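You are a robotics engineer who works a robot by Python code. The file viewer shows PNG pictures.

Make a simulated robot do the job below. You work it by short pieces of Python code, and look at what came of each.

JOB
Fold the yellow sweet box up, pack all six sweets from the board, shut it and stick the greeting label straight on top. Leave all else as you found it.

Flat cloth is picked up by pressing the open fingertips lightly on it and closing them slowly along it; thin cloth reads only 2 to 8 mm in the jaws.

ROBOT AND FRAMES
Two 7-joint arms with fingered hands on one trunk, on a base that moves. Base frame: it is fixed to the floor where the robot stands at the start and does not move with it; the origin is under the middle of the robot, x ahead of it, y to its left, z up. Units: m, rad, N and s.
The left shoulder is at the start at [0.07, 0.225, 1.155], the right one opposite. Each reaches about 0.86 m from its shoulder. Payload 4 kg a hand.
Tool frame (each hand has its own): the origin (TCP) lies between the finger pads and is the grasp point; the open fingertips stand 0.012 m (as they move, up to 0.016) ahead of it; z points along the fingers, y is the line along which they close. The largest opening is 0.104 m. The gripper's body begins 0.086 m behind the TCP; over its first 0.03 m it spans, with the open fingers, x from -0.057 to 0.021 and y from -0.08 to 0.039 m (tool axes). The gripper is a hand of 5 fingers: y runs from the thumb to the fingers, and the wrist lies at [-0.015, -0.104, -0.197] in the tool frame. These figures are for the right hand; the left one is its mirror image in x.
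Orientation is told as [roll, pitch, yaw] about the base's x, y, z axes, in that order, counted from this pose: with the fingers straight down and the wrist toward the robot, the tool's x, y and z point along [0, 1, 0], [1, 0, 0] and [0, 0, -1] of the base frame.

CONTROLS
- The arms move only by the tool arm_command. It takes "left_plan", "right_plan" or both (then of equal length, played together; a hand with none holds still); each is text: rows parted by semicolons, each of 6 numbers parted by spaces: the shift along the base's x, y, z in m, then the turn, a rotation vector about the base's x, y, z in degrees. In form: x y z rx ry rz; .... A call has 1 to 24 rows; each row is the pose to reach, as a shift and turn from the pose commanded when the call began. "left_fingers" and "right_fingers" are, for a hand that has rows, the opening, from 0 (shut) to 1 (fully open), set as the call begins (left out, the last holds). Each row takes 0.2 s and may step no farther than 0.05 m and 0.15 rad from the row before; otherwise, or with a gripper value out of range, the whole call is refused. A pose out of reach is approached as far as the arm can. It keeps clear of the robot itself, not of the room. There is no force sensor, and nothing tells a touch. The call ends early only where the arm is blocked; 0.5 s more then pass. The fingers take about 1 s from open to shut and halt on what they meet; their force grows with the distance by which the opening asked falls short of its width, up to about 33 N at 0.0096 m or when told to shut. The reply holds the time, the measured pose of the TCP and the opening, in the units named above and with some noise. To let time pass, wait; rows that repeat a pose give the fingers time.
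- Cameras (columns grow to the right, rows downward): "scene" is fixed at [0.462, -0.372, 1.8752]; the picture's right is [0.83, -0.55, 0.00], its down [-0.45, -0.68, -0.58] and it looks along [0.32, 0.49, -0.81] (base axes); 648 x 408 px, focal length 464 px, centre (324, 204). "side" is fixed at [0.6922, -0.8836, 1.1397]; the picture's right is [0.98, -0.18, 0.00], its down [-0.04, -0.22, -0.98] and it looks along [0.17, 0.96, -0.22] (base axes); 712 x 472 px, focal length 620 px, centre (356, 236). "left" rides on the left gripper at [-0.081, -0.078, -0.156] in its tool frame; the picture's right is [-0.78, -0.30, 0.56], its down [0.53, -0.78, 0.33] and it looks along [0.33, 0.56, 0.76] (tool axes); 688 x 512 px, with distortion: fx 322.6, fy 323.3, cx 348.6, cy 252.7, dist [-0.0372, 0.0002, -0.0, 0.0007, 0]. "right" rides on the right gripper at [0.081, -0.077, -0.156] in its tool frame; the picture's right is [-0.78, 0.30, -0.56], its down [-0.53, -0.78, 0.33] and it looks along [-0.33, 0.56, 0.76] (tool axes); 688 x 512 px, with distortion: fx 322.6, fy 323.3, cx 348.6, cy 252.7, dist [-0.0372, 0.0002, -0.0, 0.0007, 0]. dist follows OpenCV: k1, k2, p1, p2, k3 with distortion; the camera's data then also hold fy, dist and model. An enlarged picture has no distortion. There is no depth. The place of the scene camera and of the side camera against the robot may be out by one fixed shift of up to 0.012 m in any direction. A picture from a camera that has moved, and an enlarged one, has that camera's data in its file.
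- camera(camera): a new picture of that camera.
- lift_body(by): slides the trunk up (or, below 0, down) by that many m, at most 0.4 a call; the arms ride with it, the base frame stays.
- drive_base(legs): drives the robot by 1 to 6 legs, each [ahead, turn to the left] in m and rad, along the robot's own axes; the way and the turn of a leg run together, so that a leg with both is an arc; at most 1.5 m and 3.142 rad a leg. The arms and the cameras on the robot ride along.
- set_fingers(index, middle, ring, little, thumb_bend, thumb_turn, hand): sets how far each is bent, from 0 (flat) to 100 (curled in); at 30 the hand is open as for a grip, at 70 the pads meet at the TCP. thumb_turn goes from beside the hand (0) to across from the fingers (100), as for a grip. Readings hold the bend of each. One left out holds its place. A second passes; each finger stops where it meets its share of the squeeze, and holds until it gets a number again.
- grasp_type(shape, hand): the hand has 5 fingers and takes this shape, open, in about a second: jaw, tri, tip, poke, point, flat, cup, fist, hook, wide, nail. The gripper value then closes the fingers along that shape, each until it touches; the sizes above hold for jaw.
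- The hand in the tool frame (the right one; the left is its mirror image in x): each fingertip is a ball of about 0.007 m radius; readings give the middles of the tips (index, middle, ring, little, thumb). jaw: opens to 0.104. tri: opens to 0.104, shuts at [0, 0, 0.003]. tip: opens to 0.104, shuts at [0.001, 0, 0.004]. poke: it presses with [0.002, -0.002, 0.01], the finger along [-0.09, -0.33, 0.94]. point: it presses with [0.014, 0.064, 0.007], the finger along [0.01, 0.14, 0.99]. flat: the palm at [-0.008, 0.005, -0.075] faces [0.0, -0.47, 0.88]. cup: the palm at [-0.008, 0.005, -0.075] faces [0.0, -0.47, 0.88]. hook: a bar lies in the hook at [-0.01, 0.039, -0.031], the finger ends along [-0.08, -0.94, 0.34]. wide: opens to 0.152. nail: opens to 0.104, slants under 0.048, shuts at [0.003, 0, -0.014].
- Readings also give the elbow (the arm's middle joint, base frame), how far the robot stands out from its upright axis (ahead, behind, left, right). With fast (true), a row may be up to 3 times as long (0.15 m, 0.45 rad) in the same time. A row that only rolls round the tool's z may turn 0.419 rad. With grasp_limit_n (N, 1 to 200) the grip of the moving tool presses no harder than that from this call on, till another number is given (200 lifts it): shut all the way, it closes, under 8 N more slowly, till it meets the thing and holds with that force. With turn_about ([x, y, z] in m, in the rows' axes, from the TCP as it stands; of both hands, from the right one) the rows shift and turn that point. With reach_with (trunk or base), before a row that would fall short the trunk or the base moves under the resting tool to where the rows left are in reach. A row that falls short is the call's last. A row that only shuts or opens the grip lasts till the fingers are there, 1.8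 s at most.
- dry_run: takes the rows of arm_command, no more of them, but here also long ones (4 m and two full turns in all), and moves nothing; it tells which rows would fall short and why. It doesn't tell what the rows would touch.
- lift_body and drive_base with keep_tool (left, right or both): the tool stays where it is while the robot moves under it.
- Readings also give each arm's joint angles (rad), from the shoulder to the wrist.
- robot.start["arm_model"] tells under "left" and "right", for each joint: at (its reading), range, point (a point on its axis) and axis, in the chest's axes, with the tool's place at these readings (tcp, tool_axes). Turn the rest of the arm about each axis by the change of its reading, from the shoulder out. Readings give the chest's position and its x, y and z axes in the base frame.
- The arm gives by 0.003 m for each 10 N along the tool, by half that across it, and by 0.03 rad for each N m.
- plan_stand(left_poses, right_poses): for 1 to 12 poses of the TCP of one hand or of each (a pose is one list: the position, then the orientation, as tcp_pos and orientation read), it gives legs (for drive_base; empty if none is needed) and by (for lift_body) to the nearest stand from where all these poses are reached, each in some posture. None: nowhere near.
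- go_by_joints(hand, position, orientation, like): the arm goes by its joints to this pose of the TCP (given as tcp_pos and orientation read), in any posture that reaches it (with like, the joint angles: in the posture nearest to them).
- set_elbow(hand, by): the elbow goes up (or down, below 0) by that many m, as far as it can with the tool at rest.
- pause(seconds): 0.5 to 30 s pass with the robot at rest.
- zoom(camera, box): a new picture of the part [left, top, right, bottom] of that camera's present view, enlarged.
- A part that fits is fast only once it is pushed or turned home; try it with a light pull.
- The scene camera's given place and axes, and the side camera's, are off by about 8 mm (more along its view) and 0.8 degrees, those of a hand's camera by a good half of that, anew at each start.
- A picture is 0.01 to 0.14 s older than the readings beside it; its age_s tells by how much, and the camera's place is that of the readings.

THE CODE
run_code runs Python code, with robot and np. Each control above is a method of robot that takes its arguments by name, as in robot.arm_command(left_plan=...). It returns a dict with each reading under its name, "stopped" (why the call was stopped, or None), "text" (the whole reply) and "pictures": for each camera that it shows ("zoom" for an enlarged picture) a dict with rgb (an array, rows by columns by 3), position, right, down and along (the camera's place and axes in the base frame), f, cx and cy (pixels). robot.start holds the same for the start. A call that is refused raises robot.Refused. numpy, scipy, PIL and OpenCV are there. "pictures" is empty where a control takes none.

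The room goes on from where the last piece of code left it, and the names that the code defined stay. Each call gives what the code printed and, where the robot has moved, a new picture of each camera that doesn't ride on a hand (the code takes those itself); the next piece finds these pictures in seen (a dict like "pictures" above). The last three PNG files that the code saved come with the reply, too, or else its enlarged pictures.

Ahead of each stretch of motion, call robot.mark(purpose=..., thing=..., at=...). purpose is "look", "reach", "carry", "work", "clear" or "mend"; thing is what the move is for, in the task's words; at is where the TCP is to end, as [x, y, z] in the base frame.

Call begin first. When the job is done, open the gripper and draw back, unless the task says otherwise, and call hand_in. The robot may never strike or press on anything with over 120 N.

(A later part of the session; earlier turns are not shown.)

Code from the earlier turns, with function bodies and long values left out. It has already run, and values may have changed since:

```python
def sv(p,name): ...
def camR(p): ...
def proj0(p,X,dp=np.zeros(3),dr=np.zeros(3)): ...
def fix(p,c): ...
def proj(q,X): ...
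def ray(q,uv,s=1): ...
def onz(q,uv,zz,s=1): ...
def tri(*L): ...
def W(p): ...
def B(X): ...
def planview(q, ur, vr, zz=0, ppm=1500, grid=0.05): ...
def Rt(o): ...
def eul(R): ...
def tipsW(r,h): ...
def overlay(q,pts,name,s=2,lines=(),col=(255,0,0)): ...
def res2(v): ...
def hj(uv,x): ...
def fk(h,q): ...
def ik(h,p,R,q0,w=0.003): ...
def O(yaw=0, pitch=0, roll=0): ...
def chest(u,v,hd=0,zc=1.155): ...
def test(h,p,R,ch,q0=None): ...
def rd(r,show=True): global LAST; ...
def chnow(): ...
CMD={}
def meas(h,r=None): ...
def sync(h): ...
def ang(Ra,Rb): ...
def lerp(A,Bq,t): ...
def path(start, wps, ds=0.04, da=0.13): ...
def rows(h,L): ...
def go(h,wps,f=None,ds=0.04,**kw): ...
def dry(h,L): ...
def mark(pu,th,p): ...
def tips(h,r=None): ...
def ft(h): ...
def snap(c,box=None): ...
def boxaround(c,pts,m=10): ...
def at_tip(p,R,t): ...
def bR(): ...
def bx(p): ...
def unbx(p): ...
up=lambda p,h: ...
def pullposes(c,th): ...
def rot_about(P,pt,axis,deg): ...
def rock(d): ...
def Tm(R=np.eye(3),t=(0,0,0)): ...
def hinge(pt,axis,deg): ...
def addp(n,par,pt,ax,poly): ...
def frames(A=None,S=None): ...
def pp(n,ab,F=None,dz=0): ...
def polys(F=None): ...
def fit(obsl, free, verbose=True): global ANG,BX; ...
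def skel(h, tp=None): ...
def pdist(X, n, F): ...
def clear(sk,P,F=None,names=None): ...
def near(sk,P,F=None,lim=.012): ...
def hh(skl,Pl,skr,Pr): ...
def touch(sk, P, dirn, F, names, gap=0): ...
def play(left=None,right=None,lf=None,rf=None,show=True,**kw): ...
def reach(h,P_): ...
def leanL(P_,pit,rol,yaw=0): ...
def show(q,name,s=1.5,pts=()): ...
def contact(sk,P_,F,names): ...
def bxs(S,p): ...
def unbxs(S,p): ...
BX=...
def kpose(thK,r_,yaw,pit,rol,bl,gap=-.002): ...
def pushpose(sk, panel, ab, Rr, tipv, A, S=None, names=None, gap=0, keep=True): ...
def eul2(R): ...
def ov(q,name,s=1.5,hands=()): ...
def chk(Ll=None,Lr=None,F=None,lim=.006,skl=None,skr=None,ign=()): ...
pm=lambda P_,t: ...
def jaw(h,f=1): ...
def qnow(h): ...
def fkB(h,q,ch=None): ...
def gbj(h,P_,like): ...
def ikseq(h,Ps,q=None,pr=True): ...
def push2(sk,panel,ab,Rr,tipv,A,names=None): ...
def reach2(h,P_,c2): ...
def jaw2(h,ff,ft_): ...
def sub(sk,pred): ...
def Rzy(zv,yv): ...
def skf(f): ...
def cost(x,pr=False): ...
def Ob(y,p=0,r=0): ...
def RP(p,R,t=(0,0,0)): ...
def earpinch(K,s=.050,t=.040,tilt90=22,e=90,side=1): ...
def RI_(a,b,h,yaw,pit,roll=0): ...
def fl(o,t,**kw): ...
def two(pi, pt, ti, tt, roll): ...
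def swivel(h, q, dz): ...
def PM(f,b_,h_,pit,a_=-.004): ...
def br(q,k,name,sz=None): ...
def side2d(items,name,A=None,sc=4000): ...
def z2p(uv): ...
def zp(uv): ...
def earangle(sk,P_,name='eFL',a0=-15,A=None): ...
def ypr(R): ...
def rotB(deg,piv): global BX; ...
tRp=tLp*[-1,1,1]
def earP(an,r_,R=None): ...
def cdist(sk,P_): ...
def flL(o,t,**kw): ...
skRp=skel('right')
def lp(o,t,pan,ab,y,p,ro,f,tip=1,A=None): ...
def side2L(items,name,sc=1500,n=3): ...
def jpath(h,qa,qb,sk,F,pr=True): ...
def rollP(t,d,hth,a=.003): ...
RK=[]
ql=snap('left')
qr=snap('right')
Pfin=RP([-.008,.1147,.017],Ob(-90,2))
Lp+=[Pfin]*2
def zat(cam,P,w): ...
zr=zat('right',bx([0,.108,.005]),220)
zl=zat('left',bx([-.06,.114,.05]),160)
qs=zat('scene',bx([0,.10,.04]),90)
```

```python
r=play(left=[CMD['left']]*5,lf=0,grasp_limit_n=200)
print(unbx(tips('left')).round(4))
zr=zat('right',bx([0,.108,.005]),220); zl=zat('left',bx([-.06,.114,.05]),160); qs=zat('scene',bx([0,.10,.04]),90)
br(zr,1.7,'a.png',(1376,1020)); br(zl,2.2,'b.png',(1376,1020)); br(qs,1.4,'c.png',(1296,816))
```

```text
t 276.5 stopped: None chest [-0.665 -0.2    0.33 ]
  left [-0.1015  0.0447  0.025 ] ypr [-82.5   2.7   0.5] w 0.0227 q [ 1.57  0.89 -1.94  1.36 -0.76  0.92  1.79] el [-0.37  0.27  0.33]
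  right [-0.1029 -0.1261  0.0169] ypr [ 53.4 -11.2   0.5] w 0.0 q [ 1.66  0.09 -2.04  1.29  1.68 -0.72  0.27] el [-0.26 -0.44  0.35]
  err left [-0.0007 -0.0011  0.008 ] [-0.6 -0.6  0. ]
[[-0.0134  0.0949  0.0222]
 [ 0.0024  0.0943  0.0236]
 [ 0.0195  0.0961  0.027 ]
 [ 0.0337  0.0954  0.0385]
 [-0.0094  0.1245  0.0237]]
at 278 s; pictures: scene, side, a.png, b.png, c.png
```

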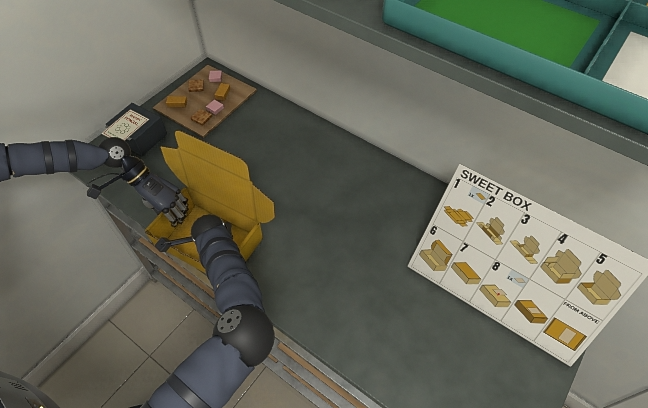

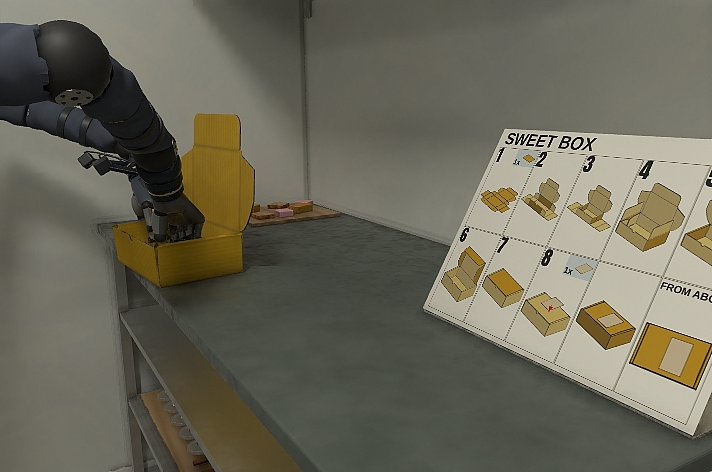

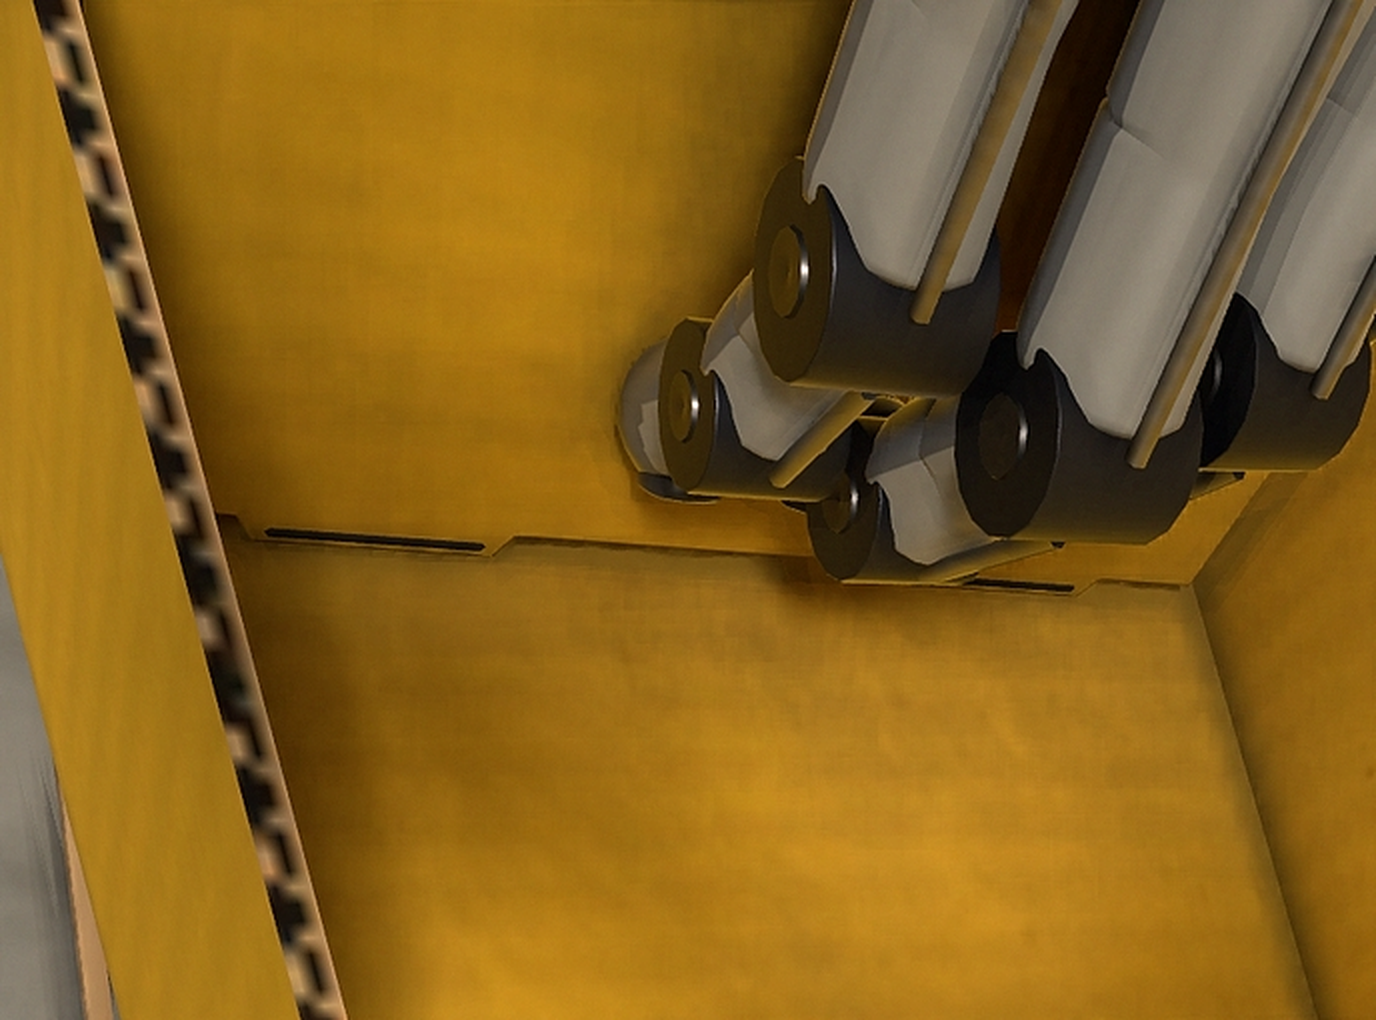

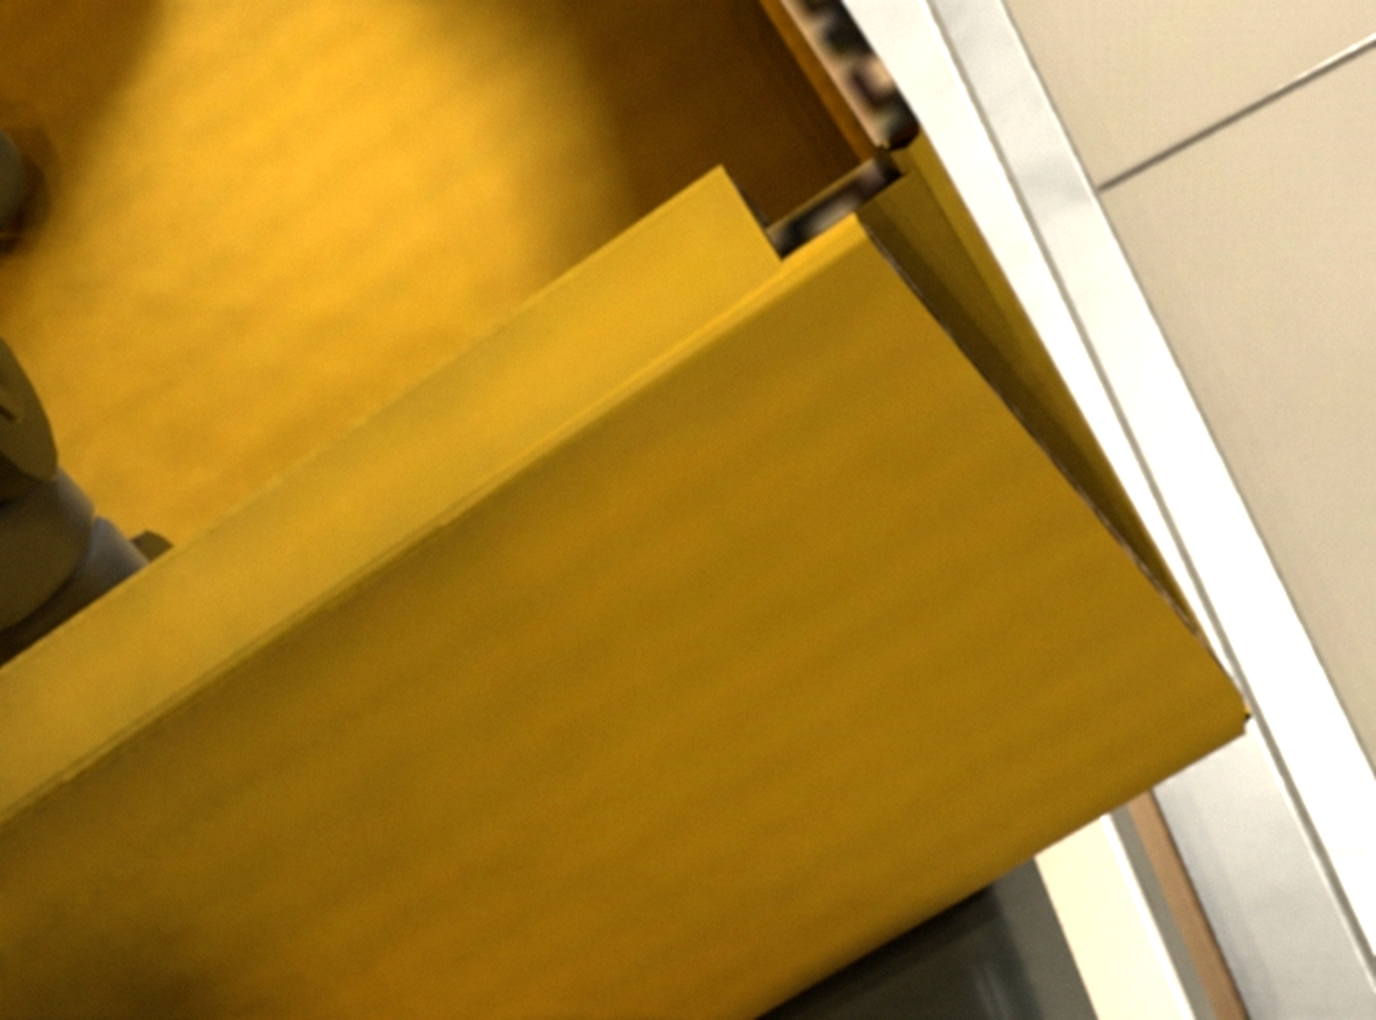

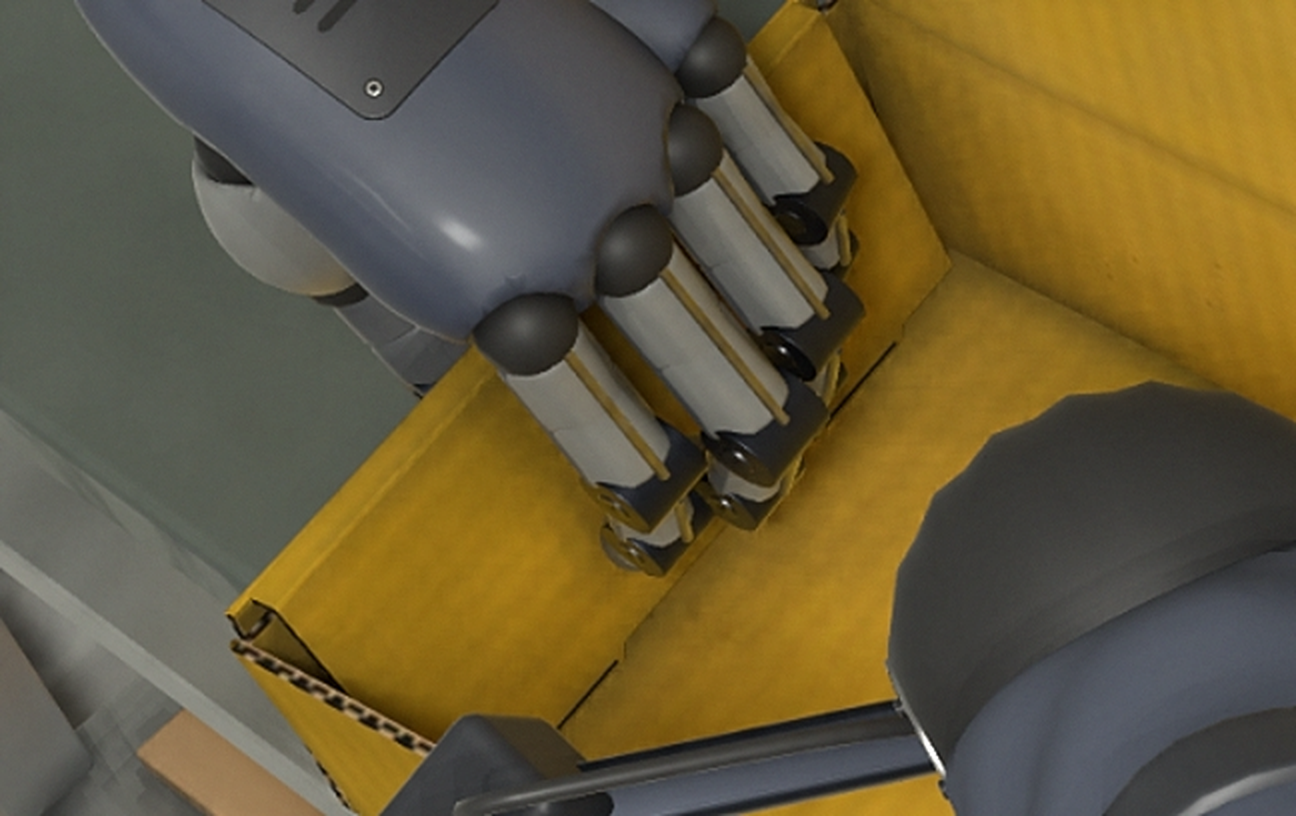

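```python
P0=CMD['left']; P1=(P0[0]+[0,0,.009],P0[1])
r=play(left=path(P0,[(P1[0],None,.003)])+[P1]*2,lf=0)
print(unbx(tips('left')).round(4))
zr=zat('right',bx([0,.108,.005]),220); zl=zat('left',bx([-.06,.114,.05]),160); qs=zat('scene',bx([0,.10,.04]),90)
br(zr,1.7,'a.png',(1376,1020)); br(zl,2.2,'b.png',(1032,765)); br(qs,1.4,'c.png',(1296,816))
```

```text
t 279.2 stopped: None chest [-0.664 -0.198  0.331]
  left [-0.1016  0.0475  0.0246] ypr [-82.4   1.9   0.2] w 0.0139 q [ 1.58  0.9  -1.95  1.37 -0.77  0.92  1.8 ] el [-0.37  0.27  0.32]
  right [-0.1016 -0.1242  0.0189] ypr [ 53.4 -11.2   0.5] w 0.0961 q [ 1.66  0.09 -2.04  1.29  1.68 -0.72  0.28] el [-0.26 -0.44  0.35]
  err left [-0.0008  0.0018 -0.0014] [ 0.1 -0.2  0.1]
[[-0.0166  0.1031  0.022 ]
 [ 0.0032  0.1027  0.0233]
 [ 0.0186  0.1021  0.0256]
 [ 0.0341  0.1015  0.0371]
 [-0.0099  0.1222  0.025 ]]
at 279 s; pictures: scene, side, a.png, b.png, c.png
```

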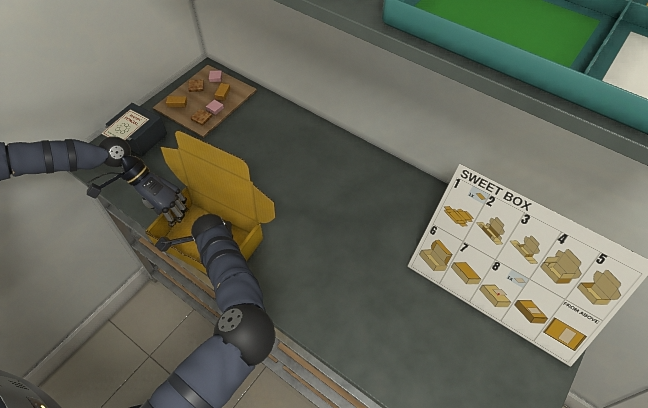

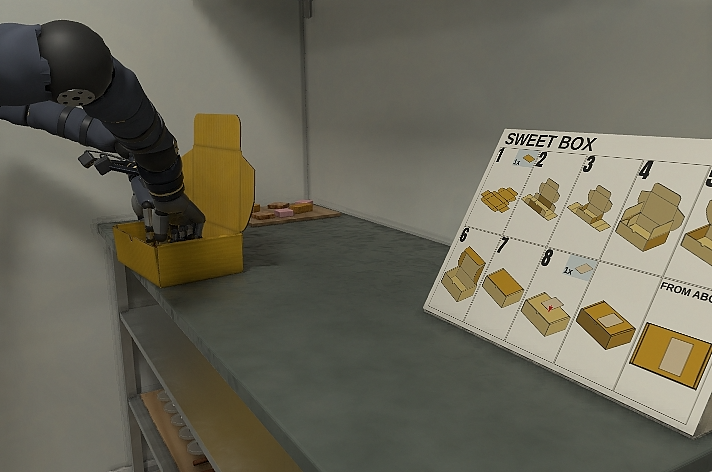

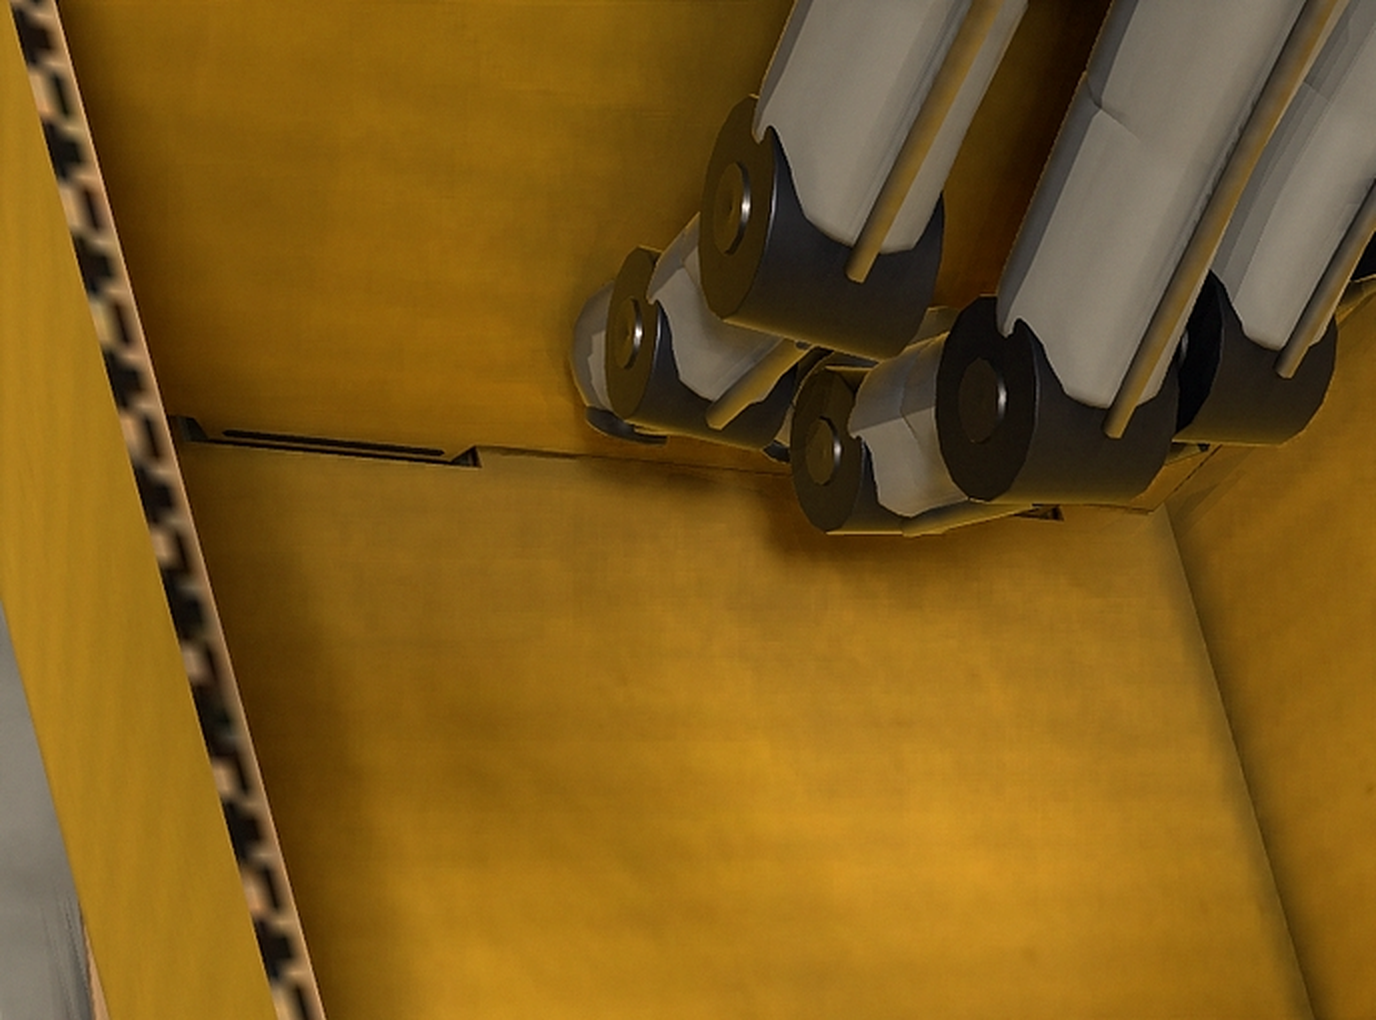

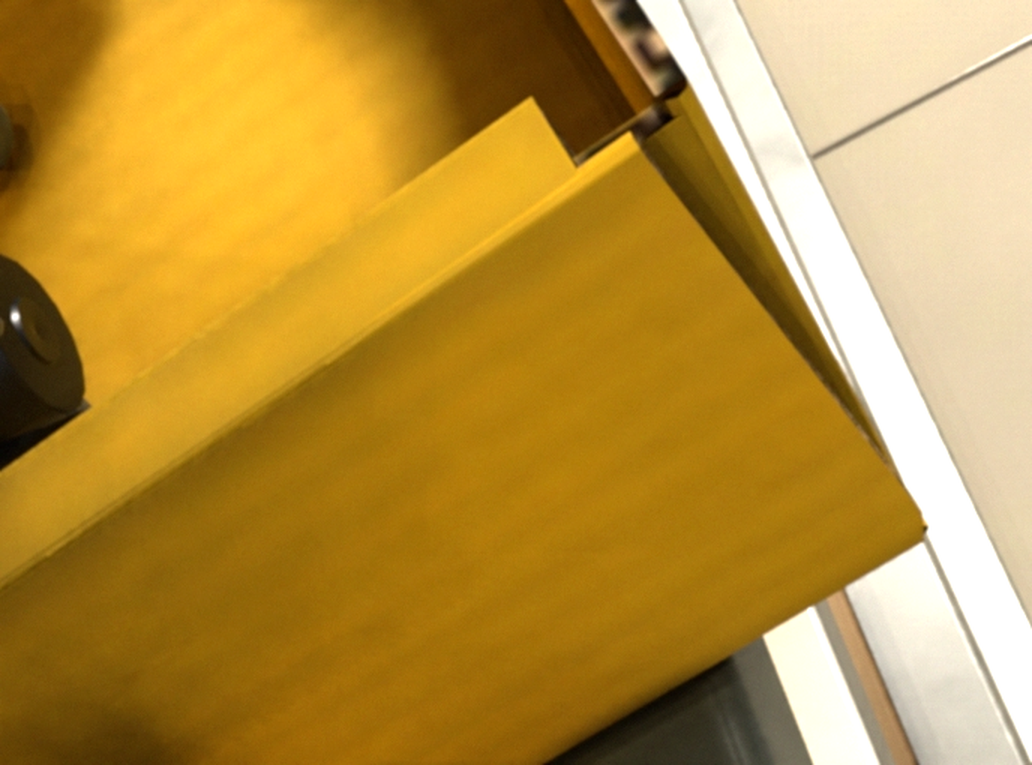

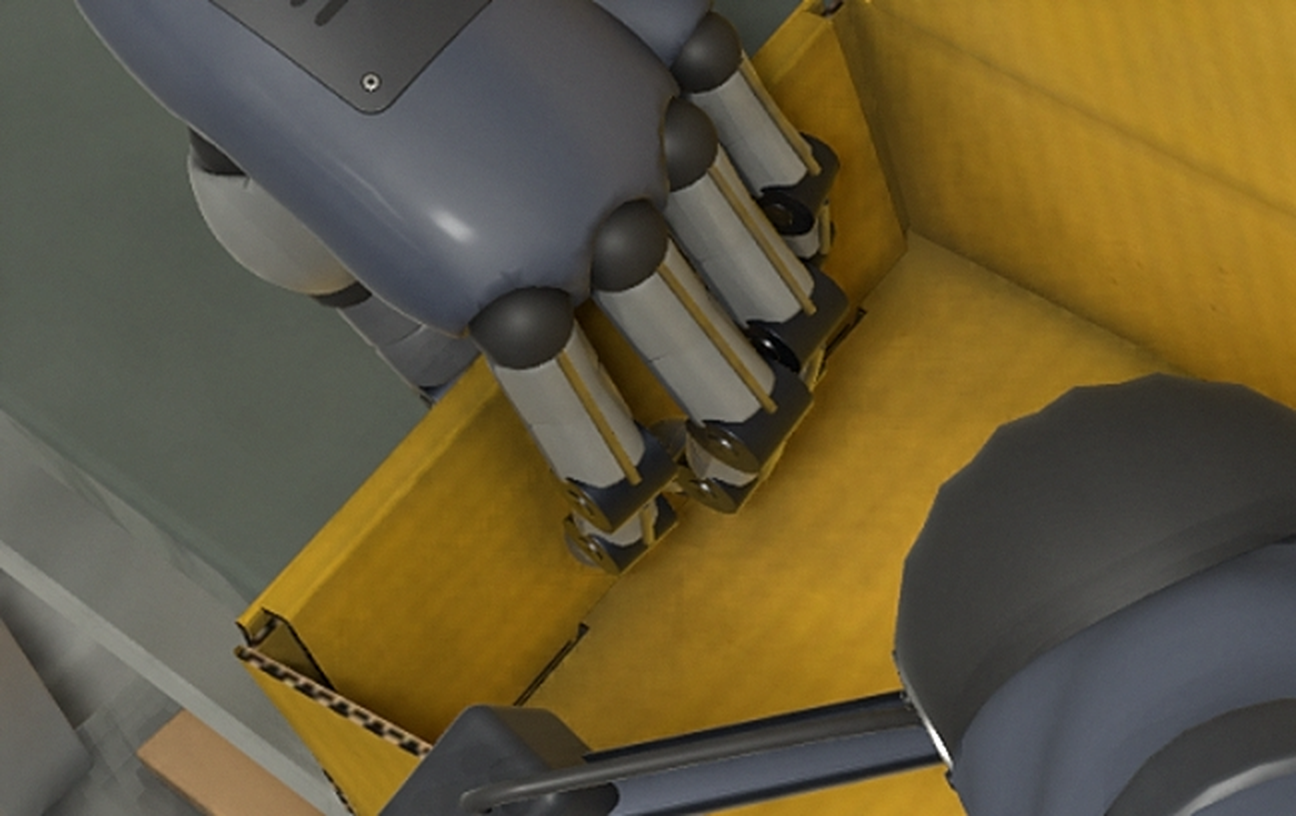

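```python
P0=CMD['right']; Q0=CMD['left']
Lr1=path(P0,[(P0[0]+[0,0,.02],None,.02),(P0[0]+[0,0,.05],None,.03)])
BX0=dict(BX); piv=Q0[0].copy(); rotB(-7.5,piv); BX['c']=BX['c']+[.05,0,0]; print(BX)
Q1=rot_about(Q0,piv,(0,0,1),-7.5); Q1=(Q1[0]+[.05,0,0],Q1[1])
Rq=Ob(18,-16)
Pf0=RP([-.102,.092,.10],Rq,tRp); Pf1=RP([-.100,.095,.056],Rq,tRp)
Lr2=path(Lr1[-1],[(P0[0]+[0,.005,.125],None,.04),Pf0,Pf1],.04)
Ll2=[Q0,Q0]+path(Q0,[Q1],.0125)
skLs=skel('left')
chk(Ll2,Lr2,F=frames(),skl=skLs,skr=skRp,ign=('oL','iL','bL','eFL','eKL')); dry('left',Ll2); dry('right',Lr1+Lr2)
```

```text
{'c': array([-0.0428, -0.069 ,  0.    ]), 'th': np.float64(0.00044690268385316756), 'tilt': 0}
0 L 0.522 {'F': (0.0055, 'idx3')} R 0.534 {} (0.059, 'mid1', 'idx2')
1 L 0.522 {'F': (0.0055, 'idx3')} R 0.535 {} (0.061, 'palm', 'idx3')
2 L 0.537 {} R 0.526 {} (0.042, 'palm', 'idx3')
3 L 0.553 {} R 0.521 {} (0.029, 'palm', 'idx3')
4 L 0.568 {} R 0.519 {} (0.028, 'palm', 'idx3')
5 L 0.583 {} R 0.52 {} (0.043, 'palm', 'idx2')
6 L 0.583 {} R 0.524 {} (0.056, 'palm', 'idx2')
7 L 0.583 {} R 0.526 {} (0.054, 'palm', 'idx2')
8 L 0.583 {} R 0.529 {'F': (0.0023, 'idx3')} (0.053, 'palm', 'idx1')
dry left 6 every row is in reach
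dry right 11 every row is in reach
at 279 s; pictures: scene, side
```

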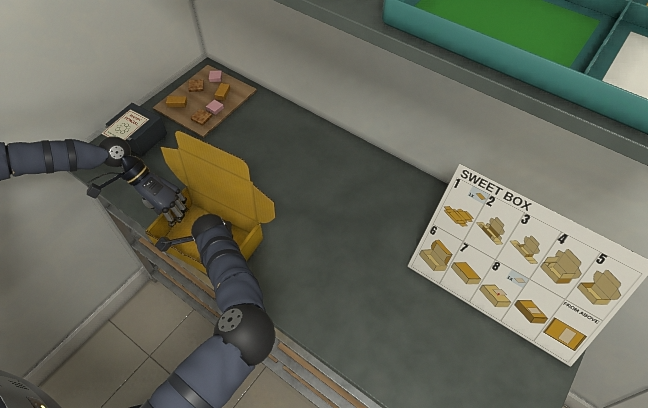

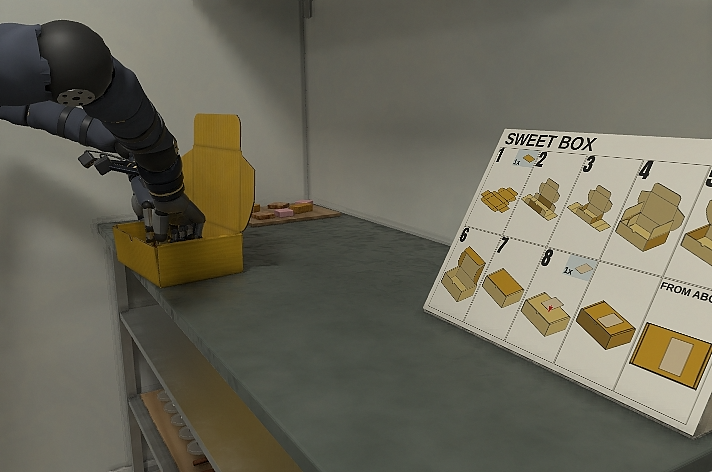

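```python
Pf0=RP([-.106,.092,.10],Rq,tRp); Pf1=RP([-.106,.095,.058],Rq,tRp)
Lr2=path(Lr1[-1],[(P0[0]+[0,.005,.125],None,.04),Pf0,Pf1],.04)
mark('carry','box (fully onto the counter)',Q1[0])
r=play(left=[Q0]*len(Lr1)+Ll2,right=Lr1+Lr2)
print(unbx(tips('left')).round(4)); print(unbx(tips('right')[0]).round(4))
qs=snap('scene',[150,150,330,290]); ql=snap('left'); qr=snap('right')
show(qs,'a.png',2); show(ql,'b.png',2); show(qr,'c.png',2)
```

```text
t 282.5 stopped: None chest [-0.662 -0.198  0.332]
  left [-0.0506  0.0452  0.0257] ypr [-90.    2.3   0.1] w 0.0109 q [ 1.51  0.7  -1.87  0.99 -0.69  1.16  1.58] el [-0.32  0.22  0.31]
  right [-0.2055 -0.0088  0.0754] ypr [ 18.  -16.    0.2] w 0.0 q [ 1.64 -0.2  -1.76  1.36  1.32 -1.27  1.32] el [-0.27 -0.34  0.35]
  err left [ 0.0003 -0.0005 -0.0003] [-0.3 -0.1 -0. ]
  err right [-0.0009 -0.0017  0.0002] [ 0.2  0.1 -0.1]
[[-0.0147  0.1008  0.0235]
 [ 0.0024  0.1017  0.0231]
 [ 0.0189  0.1012  0.028 ]
 [ 0.0355  0.1021  0.0399]
 [-0.01    0.1187  0.0248]]
[-0.1108  0.092   0.0588]
at 283 s; pictures: scene, side, a.png, b.png, c.png
```

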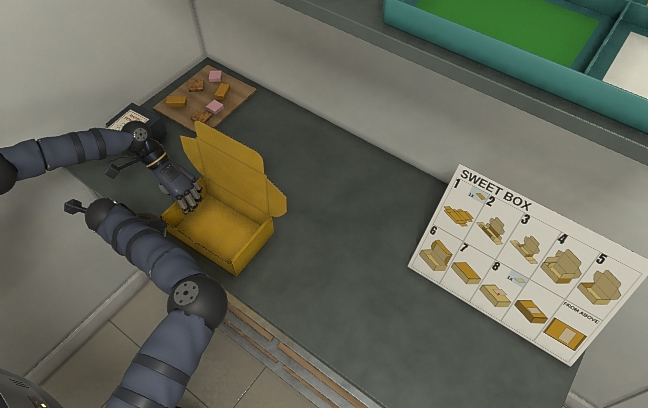

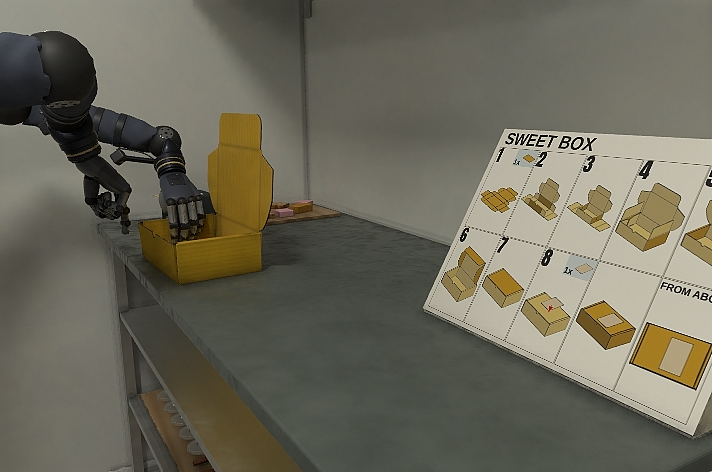

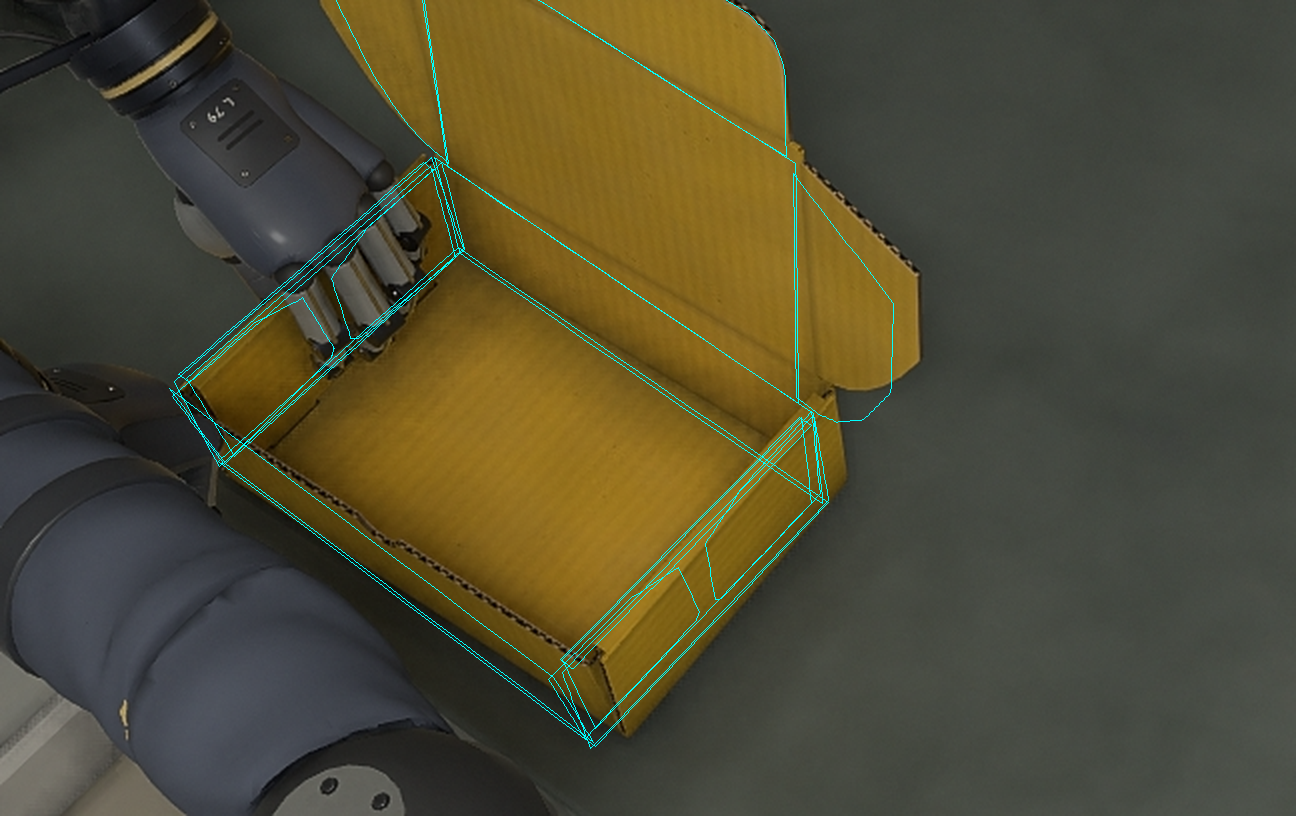

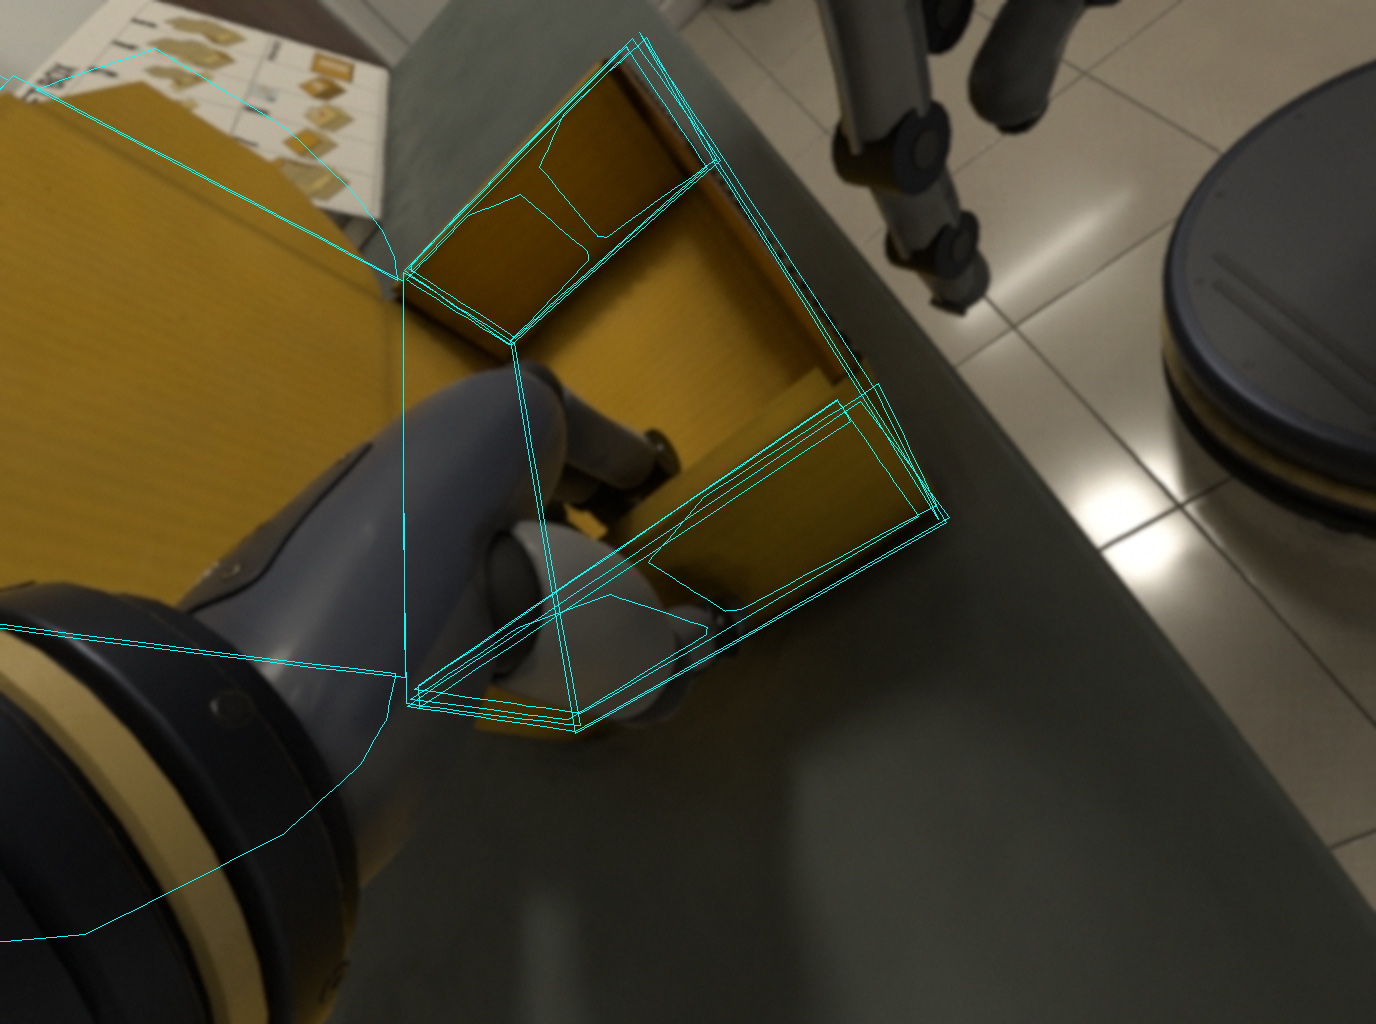

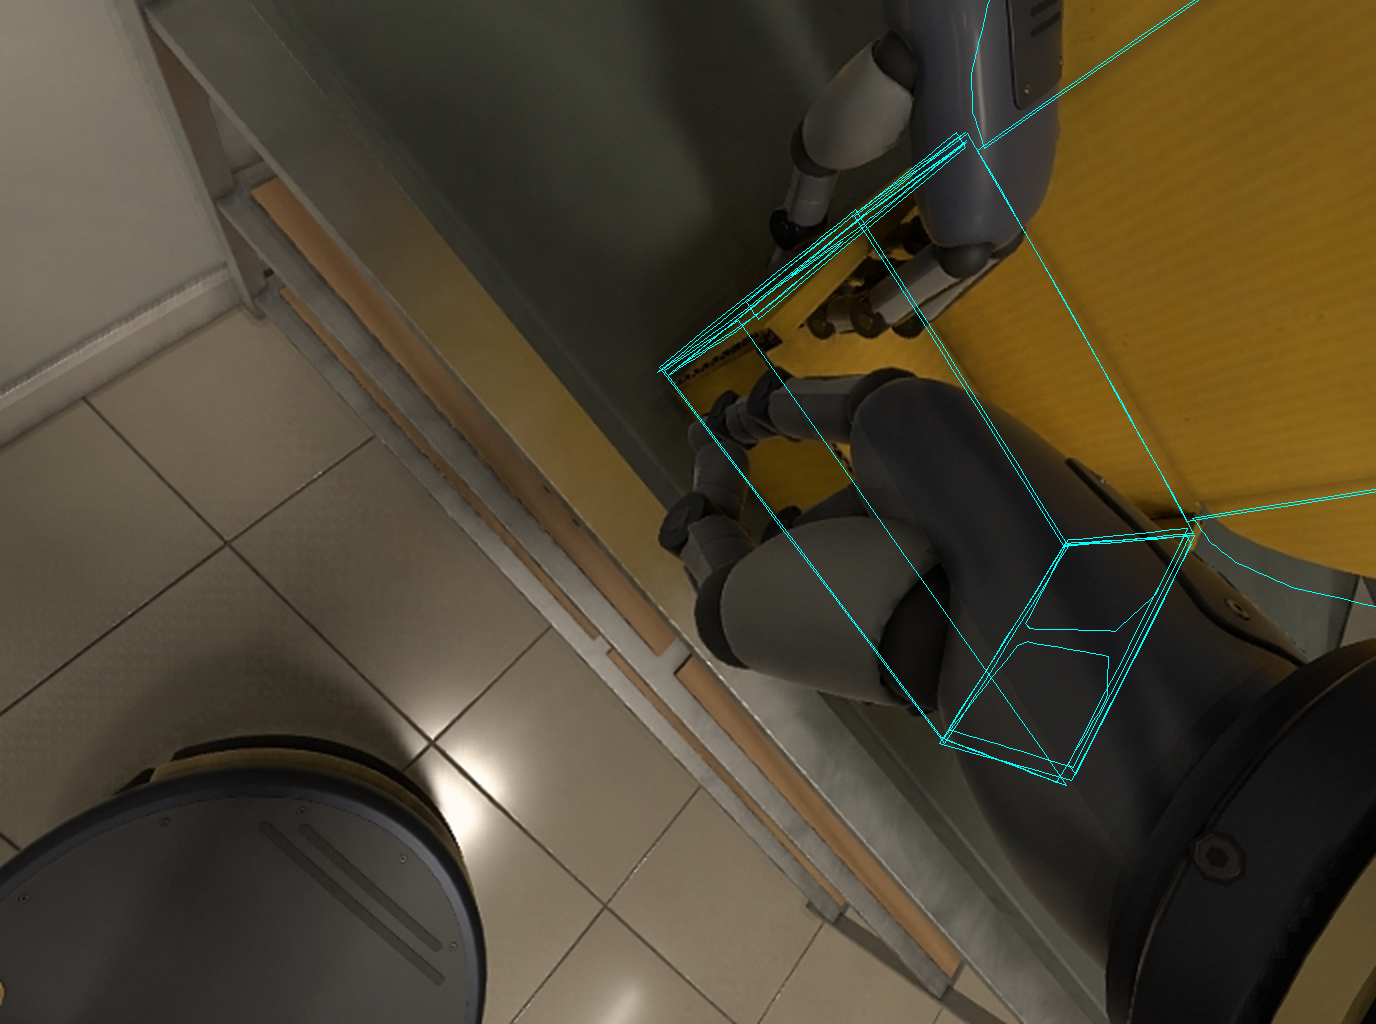

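```python
fit([(qs,2,'oR',(-.0775,-.118),(626,738),-.003),(qs,2,'oR',(.0775,-.118),(847,478),-.003),(qs,2,'F',(-.147,-.1155),(594,664)),(ql,2,'oL',(-.0775,.118),(937,512),-.003),(ql,2,'oL',(.0775,.118),(568,742),-.003),(qr,2,'oL',(-.0775,.118),(672,386),-.003),
     (qs,2,'base',(-.0405,.1113),(295,425))],['u','v','th','F'])
show(qr,'c.png',2)
Rq=Ob(16,-16)
Pf2=RP([-.0775-.0065+.006,.094,.056],Rq,tRp)
Lr=path(CMD['right'],[(RP([-.092,.094,.056],Rq,tRp)[0],Rq,.015),(Pf2[0],None,.005)])+[Pf2]
mark('work','front wall of the box (upright)',Pf2[0])
Q2=(CMD['left'][0]+[0,0,-.004],CMD['left'][1])
r=play(left=[Q2],lf=0,grasp_limit_n=7,show=False)
r=play(right=Lr); print(unbx(tips('right')[0]).round(4)); print(unbx(tips('left')).round(4))
zl=zat('left',bx([-.07,.114,.05]),160); zr=zat('right',bx([-.06,.114,.05]),160)
br(zl,2.2,'a.png',(1376,1020)); br(zr,2.2,'b.png',(1376,1020))
```

```text
{'u': np.float64(-35.5), 'v': np.float64(-72.2), 'th': np.float64(3.1), 'F': np.float64(85.1)} res mm [2.1 2.9 1.1 1.6 2.9 3.6 2.4]
t 284.9 stopped: None chest [-0.663 -0.2    0.331]
  left [-0.0505  0.0445  0.0249] ypr [-90.    2.3   0.2] w 0.0108 q [ 1.5   0.69 -1.87  0.98 -0.7   1.16  1.58] el [-0.33  0.22  0.31]
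  right [-0.1767 -0.0163  0.0756] ypr [ 19.2 -15.8   0.3] w 0.0963 q [ 1.51 -0.17 -1.63  1.29  1.19 -1.35  1.17] el [-0.27 -0.35  0.31]
  err right [-0.0032  0.0005  0.0024] [ 0.3 -0.1  0. ]
[-0.0856  0.0934  0.0576]
[[-0.0163  0.1037  0.0215]
 [ 0.0009  0.1047  0.0228]
 [ 0.0181  0.1012  0.0259]
 [ 0.0337  0.103   0.0376]
 [-0.0087  0.1257  0.0222]]
at 285 s; pictures: scene, side, c.png, a.png, b.png
```

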